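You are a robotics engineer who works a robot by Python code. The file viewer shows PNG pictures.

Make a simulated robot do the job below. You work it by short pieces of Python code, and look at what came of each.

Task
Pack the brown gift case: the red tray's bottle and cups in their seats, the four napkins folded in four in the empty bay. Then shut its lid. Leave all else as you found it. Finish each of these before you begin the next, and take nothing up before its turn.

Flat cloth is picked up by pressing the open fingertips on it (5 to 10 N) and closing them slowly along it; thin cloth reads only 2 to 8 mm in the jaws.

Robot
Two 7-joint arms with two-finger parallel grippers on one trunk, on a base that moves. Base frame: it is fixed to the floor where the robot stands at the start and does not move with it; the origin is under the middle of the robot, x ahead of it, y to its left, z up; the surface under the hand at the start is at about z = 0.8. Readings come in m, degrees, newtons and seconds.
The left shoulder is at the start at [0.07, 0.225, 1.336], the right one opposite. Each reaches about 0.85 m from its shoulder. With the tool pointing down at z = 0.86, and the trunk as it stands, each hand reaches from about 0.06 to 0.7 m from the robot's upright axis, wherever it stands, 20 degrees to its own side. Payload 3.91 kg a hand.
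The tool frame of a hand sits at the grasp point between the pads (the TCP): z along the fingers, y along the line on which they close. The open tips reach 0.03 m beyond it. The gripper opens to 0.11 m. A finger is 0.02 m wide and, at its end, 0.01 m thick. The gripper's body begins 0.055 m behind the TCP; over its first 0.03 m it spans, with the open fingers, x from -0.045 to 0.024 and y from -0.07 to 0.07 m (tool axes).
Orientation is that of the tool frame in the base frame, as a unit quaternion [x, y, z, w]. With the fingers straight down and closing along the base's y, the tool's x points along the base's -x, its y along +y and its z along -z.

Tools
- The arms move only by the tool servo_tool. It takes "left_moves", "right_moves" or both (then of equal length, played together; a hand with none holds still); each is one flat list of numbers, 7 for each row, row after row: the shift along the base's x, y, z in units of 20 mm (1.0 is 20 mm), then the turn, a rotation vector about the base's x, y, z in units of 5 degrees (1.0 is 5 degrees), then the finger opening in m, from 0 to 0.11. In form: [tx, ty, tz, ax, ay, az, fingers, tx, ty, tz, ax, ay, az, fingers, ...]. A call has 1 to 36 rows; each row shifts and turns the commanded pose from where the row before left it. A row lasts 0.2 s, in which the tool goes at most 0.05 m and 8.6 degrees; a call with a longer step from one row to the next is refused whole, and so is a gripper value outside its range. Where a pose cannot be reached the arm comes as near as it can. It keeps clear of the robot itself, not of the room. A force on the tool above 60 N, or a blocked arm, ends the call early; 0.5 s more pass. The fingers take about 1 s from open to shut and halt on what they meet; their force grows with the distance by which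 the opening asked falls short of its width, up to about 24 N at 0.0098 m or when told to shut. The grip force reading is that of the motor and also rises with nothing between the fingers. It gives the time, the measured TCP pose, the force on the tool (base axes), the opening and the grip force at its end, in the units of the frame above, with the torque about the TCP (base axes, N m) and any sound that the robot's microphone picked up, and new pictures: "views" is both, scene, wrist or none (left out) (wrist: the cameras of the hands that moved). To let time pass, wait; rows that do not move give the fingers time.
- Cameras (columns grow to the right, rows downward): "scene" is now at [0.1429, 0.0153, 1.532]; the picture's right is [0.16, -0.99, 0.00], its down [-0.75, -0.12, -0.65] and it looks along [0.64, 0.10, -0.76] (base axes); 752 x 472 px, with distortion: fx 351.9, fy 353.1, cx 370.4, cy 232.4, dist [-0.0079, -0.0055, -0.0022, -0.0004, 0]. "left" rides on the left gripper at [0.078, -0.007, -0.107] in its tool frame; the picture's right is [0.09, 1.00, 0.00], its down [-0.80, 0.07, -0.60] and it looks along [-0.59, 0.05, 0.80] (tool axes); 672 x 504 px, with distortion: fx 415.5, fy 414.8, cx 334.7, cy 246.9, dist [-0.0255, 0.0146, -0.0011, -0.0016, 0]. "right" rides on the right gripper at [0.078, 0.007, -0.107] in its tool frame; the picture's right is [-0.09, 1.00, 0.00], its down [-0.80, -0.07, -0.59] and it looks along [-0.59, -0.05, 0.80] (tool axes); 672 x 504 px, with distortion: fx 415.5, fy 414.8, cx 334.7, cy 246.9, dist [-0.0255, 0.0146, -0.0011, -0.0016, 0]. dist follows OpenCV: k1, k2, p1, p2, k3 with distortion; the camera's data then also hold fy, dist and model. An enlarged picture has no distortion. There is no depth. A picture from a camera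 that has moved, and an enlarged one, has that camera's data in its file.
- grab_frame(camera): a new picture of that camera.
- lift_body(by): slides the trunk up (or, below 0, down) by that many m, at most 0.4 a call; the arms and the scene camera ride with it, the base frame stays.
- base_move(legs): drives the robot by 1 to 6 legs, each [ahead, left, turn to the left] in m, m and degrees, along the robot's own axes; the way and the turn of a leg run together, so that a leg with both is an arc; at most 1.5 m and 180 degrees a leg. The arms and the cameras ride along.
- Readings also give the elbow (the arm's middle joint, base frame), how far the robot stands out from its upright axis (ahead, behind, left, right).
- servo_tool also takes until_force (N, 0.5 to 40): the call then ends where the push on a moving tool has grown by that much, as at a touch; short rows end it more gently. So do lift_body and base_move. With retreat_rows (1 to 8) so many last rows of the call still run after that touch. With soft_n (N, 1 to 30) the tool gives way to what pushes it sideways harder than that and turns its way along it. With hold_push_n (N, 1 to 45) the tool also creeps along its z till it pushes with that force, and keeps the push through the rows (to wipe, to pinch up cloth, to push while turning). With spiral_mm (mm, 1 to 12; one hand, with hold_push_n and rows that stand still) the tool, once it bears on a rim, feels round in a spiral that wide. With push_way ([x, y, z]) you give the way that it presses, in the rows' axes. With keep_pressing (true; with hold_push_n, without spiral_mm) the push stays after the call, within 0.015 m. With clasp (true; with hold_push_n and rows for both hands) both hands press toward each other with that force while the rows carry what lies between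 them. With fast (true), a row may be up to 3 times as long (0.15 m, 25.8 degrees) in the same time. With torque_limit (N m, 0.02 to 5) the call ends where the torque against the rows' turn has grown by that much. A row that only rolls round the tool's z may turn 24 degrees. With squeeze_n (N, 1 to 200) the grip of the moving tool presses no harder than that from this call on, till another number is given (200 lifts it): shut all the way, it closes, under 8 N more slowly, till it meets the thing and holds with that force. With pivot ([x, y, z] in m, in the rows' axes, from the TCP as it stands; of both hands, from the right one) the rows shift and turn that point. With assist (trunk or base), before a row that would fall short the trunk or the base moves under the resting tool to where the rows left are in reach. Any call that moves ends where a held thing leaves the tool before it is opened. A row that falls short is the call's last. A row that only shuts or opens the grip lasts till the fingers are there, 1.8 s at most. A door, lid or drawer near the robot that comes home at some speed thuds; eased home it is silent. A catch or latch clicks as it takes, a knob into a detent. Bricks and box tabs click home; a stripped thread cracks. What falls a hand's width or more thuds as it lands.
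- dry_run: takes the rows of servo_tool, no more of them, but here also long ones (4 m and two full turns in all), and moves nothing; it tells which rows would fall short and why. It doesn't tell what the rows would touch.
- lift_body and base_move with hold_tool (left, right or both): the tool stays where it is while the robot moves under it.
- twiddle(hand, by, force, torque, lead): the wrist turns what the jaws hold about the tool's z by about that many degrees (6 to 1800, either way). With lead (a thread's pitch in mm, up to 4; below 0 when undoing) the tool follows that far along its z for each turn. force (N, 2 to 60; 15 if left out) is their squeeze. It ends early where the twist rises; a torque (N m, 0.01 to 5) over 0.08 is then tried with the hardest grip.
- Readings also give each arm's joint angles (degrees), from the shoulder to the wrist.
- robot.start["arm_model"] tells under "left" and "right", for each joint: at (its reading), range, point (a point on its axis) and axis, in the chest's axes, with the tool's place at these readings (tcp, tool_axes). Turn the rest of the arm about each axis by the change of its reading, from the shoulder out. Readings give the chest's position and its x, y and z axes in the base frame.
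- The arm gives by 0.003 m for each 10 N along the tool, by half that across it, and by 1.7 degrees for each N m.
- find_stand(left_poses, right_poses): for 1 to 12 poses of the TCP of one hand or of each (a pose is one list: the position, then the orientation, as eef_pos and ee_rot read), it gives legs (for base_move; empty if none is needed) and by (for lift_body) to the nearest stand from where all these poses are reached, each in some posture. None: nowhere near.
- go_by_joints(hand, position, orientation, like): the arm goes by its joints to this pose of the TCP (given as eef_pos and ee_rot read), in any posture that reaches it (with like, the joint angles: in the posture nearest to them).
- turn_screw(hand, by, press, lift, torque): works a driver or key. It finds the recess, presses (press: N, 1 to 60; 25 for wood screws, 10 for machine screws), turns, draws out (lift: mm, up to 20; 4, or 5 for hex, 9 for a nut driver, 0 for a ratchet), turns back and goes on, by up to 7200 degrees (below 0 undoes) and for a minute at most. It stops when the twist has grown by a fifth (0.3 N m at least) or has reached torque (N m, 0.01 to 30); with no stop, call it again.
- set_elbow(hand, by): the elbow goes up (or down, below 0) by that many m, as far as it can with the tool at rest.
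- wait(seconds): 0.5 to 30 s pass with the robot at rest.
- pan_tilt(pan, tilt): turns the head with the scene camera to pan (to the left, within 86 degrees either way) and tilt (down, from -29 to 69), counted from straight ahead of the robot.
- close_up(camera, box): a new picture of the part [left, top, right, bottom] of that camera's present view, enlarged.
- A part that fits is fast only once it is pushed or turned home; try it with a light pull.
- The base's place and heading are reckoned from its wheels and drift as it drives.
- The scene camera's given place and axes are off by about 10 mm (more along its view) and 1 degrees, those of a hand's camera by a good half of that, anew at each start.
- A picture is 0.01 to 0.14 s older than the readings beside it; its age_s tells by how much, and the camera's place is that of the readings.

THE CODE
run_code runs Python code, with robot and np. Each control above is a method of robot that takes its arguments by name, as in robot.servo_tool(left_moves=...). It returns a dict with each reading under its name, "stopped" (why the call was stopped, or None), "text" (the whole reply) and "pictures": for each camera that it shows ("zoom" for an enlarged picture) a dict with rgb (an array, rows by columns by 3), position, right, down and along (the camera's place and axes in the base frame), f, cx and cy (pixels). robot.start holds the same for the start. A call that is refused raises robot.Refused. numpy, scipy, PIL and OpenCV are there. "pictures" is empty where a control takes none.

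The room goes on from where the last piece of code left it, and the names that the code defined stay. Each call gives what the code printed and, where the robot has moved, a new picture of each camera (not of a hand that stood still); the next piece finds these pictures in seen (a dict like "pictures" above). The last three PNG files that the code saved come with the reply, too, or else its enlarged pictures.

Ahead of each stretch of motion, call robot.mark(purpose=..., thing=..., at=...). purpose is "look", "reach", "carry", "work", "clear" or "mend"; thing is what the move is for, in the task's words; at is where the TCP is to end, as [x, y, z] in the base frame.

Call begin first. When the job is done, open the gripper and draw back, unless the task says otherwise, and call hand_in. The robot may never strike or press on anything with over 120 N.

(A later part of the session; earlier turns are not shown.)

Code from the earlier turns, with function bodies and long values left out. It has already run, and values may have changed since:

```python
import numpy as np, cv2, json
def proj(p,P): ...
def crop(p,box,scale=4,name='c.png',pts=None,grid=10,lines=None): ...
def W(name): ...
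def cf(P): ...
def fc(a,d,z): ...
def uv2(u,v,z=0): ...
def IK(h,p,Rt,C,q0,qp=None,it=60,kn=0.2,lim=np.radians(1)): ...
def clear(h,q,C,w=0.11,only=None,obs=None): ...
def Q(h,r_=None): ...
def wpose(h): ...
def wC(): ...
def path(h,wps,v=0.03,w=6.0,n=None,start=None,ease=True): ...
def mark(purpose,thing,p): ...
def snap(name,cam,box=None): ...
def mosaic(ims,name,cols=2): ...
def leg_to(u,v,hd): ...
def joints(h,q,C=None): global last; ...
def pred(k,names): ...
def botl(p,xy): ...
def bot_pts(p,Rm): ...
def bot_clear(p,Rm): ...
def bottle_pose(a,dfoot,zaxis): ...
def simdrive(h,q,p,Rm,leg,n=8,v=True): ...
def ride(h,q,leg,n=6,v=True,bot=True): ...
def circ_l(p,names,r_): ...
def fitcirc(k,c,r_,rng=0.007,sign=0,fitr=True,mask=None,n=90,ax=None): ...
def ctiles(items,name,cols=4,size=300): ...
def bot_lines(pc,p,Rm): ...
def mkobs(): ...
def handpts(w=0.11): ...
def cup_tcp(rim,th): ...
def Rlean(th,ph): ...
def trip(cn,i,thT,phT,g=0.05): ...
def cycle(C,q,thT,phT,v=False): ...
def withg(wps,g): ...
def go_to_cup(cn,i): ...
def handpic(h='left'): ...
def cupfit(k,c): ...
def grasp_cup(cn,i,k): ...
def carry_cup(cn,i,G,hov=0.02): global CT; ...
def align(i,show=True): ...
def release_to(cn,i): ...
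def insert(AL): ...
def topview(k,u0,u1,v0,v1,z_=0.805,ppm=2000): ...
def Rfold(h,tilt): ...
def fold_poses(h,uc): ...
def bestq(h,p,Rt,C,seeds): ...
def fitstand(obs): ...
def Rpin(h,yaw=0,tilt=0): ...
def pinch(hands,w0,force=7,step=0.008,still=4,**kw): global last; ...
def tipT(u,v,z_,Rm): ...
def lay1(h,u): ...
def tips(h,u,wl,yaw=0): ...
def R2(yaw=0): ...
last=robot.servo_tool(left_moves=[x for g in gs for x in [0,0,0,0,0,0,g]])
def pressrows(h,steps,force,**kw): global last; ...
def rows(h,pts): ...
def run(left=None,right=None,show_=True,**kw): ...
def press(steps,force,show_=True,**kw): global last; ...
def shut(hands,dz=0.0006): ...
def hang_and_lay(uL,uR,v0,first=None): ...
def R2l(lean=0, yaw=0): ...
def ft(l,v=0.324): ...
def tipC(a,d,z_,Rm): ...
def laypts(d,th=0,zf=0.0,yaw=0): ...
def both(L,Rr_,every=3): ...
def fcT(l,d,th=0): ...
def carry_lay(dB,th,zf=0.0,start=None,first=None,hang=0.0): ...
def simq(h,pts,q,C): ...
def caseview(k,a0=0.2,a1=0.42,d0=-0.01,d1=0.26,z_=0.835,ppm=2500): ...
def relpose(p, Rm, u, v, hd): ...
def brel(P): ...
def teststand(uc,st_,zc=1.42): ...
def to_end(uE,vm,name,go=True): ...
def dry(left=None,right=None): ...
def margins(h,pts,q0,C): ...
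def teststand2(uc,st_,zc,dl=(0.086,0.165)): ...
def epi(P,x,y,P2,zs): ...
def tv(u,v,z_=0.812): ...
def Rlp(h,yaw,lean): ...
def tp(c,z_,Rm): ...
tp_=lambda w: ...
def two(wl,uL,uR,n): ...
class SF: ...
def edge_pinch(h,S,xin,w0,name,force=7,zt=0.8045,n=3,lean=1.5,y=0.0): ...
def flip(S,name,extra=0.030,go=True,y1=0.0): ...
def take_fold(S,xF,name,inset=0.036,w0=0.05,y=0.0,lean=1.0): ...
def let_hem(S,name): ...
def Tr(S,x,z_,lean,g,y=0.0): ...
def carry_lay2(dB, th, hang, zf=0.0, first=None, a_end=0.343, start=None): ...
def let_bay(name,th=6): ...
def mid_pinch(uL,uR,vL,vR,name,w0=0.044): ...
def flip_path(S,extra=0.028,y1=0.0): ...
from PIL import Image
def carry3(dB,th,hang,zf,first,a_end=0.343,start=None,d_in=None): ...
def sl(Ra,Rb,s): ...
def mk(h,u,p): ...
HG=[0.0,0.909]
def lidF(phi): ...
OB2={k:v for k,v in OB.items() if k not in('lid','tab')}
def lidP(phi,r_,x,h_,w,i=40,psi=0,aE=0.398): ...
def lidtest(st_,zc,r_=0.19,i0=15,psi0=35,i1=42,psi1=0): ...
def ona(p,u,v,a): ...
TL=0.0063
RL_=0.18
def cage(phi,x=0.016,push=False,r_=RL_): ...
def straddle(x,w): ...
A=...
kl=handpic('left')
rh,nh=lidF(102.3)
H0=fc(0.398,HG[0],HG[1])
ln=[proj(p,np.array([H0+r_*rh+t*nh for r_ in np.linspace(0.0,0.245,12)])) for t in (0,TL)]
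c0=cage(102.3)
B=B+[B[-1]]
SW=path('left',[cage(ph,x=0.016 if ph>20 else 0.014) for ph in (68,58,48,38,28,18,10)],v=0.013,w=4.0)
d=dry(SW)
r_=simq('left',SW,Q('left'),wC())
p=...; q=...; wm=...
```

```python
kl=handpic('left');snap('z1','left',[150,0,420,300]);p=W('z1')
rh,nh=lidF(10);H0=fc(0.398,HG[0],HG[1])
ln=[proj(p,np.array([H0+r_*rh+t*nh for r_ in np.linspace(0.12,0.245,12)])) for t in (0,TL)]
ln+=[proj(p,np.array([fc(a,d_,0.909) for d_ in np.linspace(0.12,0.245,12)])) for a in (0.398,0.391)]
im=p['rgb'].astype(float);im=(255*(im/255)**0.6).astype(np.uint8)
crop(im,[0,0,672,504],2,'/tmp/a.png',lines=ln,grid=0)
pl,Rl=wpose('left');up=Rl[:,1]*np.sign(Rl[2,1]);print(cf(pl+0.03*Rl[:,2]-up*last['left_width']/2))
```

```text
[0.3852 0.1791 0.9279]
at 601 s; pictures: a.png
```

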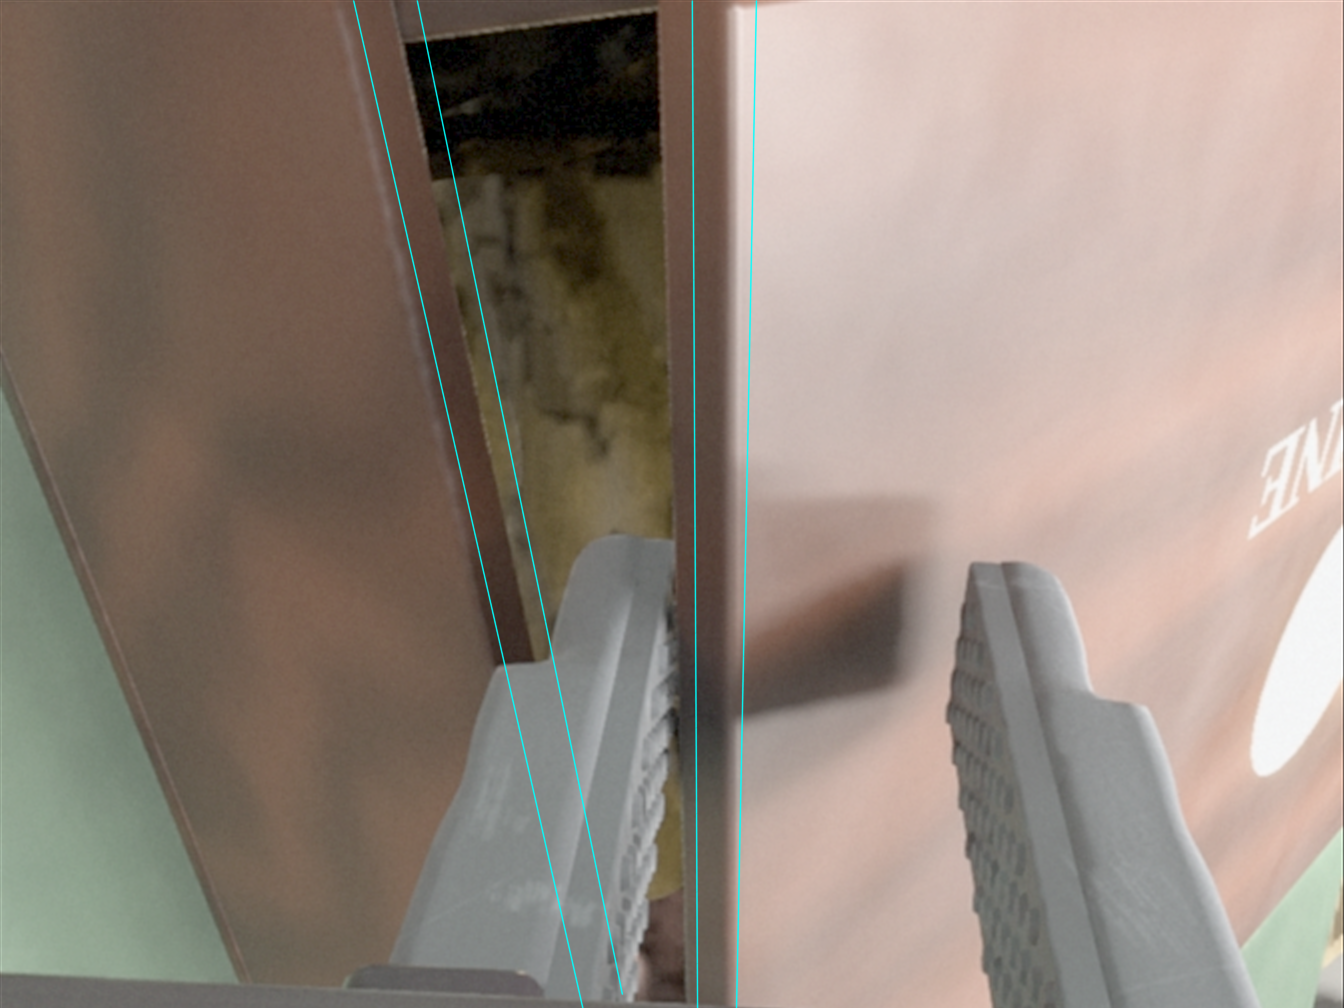

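```python
def fin(x,H,phi,w=0.031):
    p,Rm,_=lidP(phi,RL_,0,0,w,42,0);rh,nh=lidF(phi)
    return (p-(fc(0.398,0,0.909)+RL_*rh)+fc(0.3985-x,0.179,0.909+H),Rm,w)
E=path('left',[fin(0.012,0.0115,6),fin(0.006,0.0075,4),fin(0.002,0.0038,2),fin(-0.001,0.001,1),fin(-0.005,-0.0008,0),fin(-0.010,-0.0008,0)],v=0.0022,w=2)
print(len(E),dry(E))
mark('work','lid of the gift case',E[-1][0])
run(E,None,until_force=14)
print(last['text'][-600:])
snap('z1','left',[150,0,420,300]);snap('z5','scene',[215,100,455,280]);mosaic([W('z1'),W('z5')],'/tmp/a.png')
```

```text
17 every row is in reach
t 604.7 stopped None chest z 1.4216
left uvz [0.593 0.682 0.941] case [0.4195 0.1793 0.9406] F [-2.4, -2.4, -2.7] T [-0.13, -0.2, 0.2] w 0.0297 gf 0.1 
   q [62.5, 43.8, -108.8, 43.8, -12.3, 48.9, -39.0] elb [0.734 0.373 1.31 ] [(0.13, 'shelf', 'fore'), (0.138, 'wl', 'flange')]
  >> left joints allow a turn about the tool's z of: [180.0, -260.0]
  >> heard: thud
   err mm [ 0.2 -0.9  0.8] deg [-0.2  0.2 -0.1]
, -0.211, 0.058, -0.252]
right_wrist_force: [-0.9, 0.2, 0.1]
right_wrist_torque: [0.11, -0.37, -0.18]
right_width: 0.0598
right_grip_force: 0.0
right_joint angles: [56.2, 77.9, -104.7, 112.8, -35.3, 4.8, -70.1]
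right_elbow: [0.041, -0.198, 1.372]
left joints allow a turn about the tool's z of: [180.0, -260.0]
trunk travel left (down, up): [-0.917, 0.023]
robot x, y, heading: [0.1794, 0.3147, -29.9]
stands out: [0.65, 0.26, 0.51, 0.58]
chest position: [0.1855, 0.3119, 1.4216]
chest axes: [[0.866, -0.5, -0.0036], [0.5, 0.866, 0.0], [0.0031, -0.0018, 1.0]]
head pan, tilt: [-0.1, 62.0]
heard: thud
cell 752 506
at 605 s; pictures: scene, left, a.png
```

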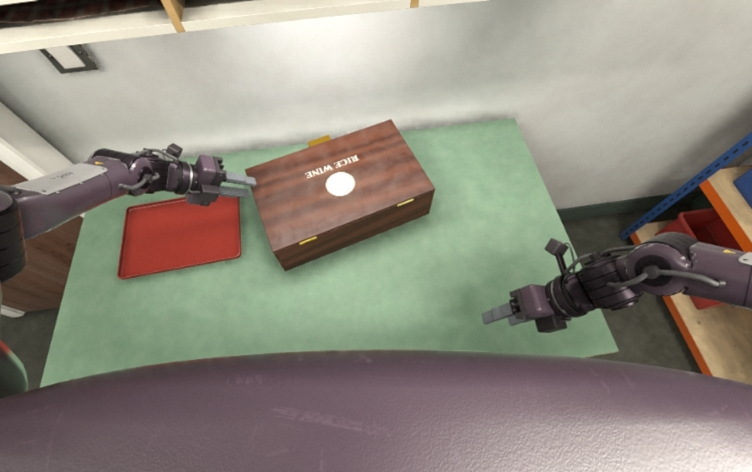

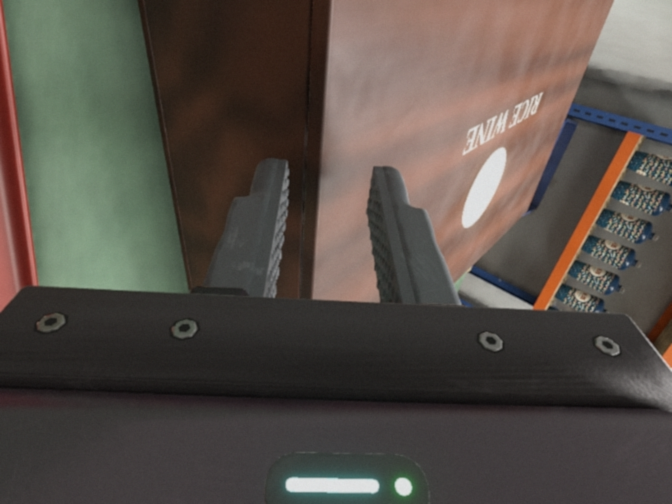

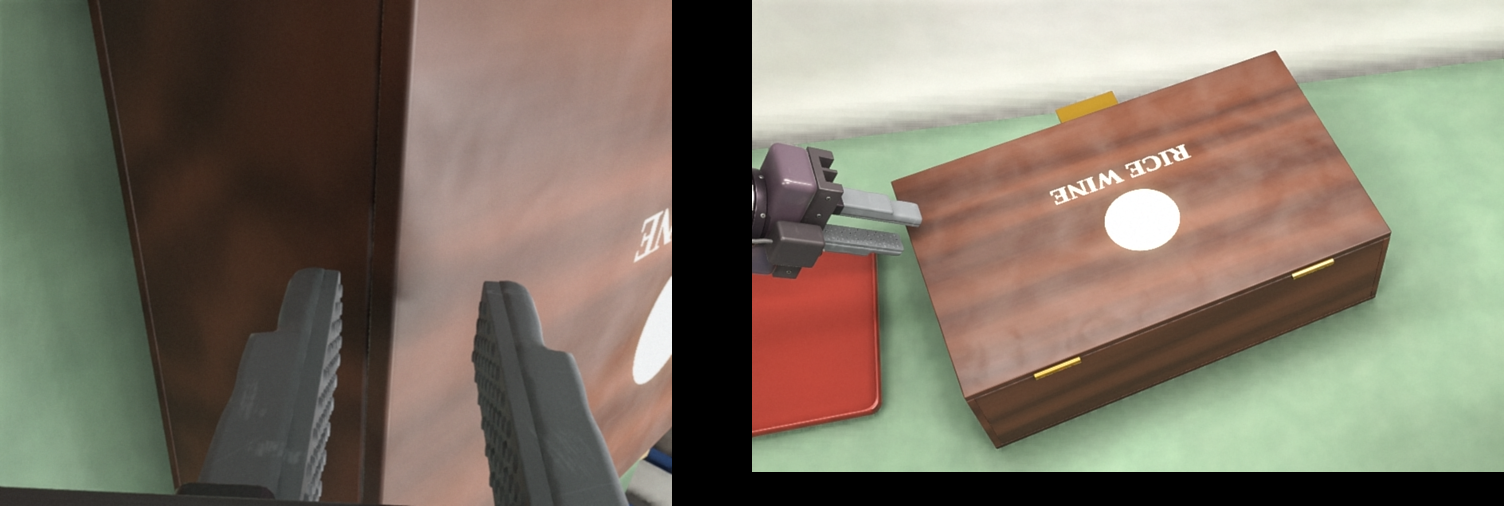

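```python
pl,Rl=wpose('left')
X=path('left',[(pl-0.05*Rl[:,2],Rl,0.045),(uv2(0.70,0.56,1.03),Rlean(3,42),0.06)],v=0.025)
d=dry(X);q=Q('left');wm=(9,)
for p in X[2:]:
    q,e=IK('left',p[0],p[1],wC(),q,it=30);wm=min(wm,clear('left',q,wC(),p[2],None,OB2)[0])
print(d,wm);assert d.startswith('every') and wm[0]>0.008
mark('clear','lid of the gift case',X[-1][0]);run(X,None)
kl=handpic('left');p=W(kl)
uv=proj(p,np.array([fc(0.398,0.0,0.916),fc(0.398,0.245,0.916),fc(0.398,0.245,0.803),fc(0.398,0,0.803)]));print(uv)
snap('z5','scene',[215,100,455,280]);p5=W('z5')
ln=[proj(p5,np.array([fc(a,d_,0.9155) for a,d_ in [(0,0.002),(0.398,0.002),(0.398,0.245),(0,0.245),(0,0.002)]]))]
crop(p5,[0,0,752,472],1.5,'/tmp/a.png',lines=ln,grid=0)
```

```text
every row is in reach (0.06, 'wl', 'hand')
t 607.2 stopped None chest z 1.4221
left uvz [0.699 0.56  1.03 ] case [0.5552 0.0907 1.0305] F [-1.9, -1.9, -1.7] T [0.12, -0.16, 0.16] w 0.0588 gf 0.0 
   q [84.2, 81.6, -120.2, 85.9, -26.9, 35.4, -51.2] elb [0.853 0.248 1.406] [(0.121, 'shelf', 'wrist'), (0.238, 'lid', 'flange')]
  >> left joints allow a turn about the tool's z of: [120.0, -220.0]
   err mm [-0.5 -0.5  0.5] deg [-0.1 -0.3 -0.1]
[[ 368.7542  207.6945]
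 [ 426.5674 -217.2559]
 [ 289.4189 -181.5975]
 [ 285.2342  163.1062]]
at 607 s; pictures: scene, left, a.png
```

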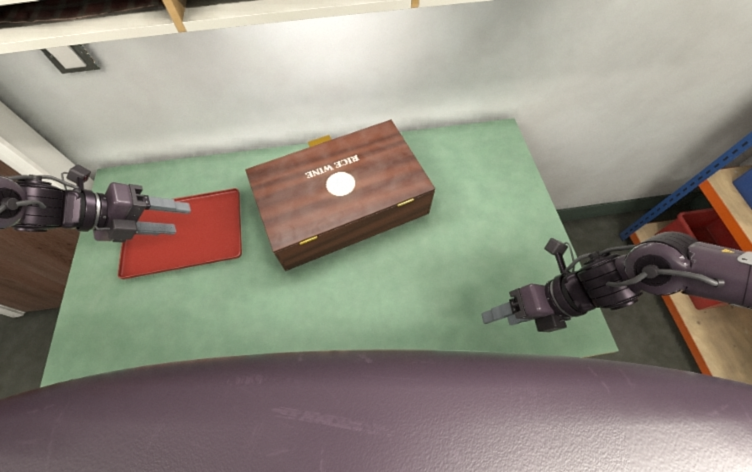

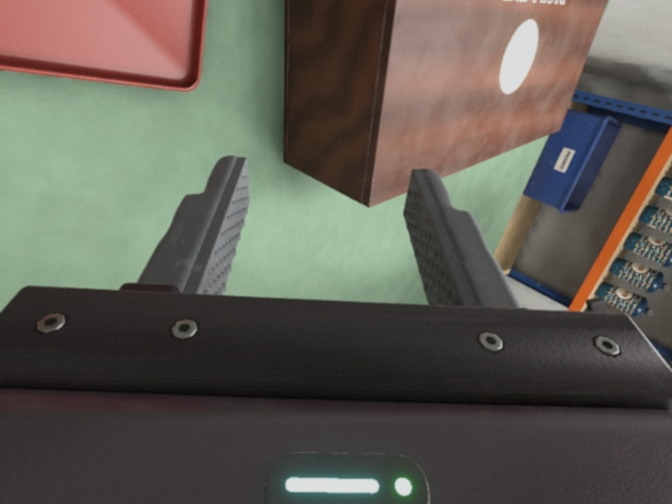

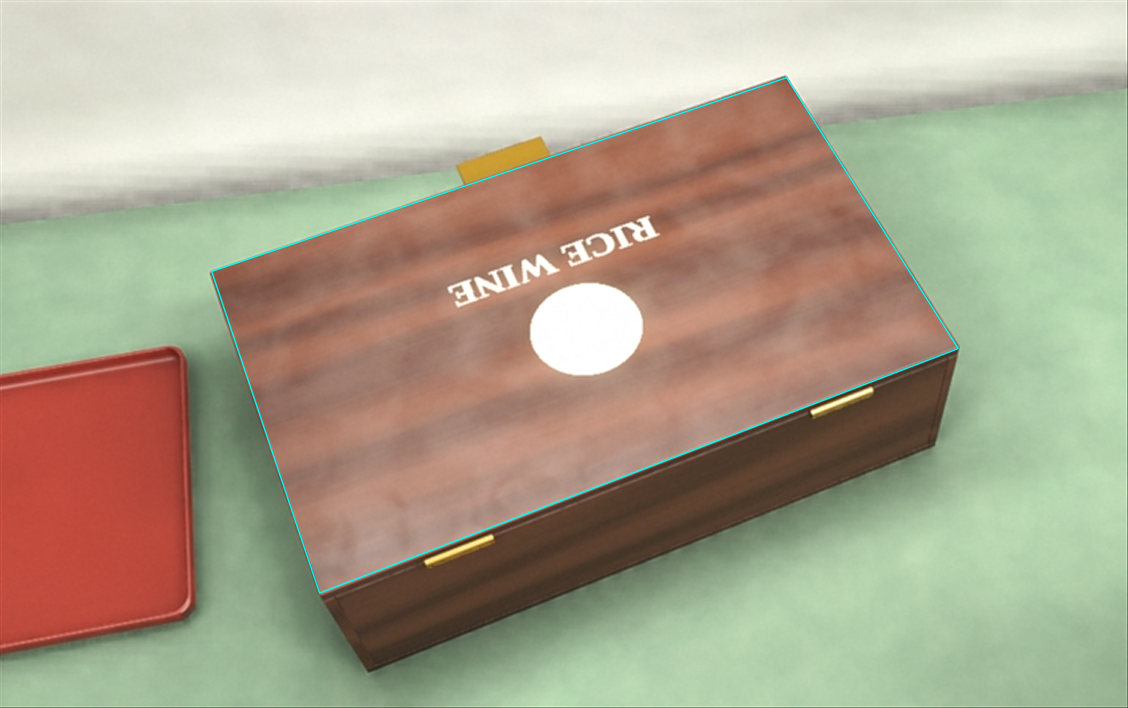

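Request:
hand_in()

```text
Handed in.
```

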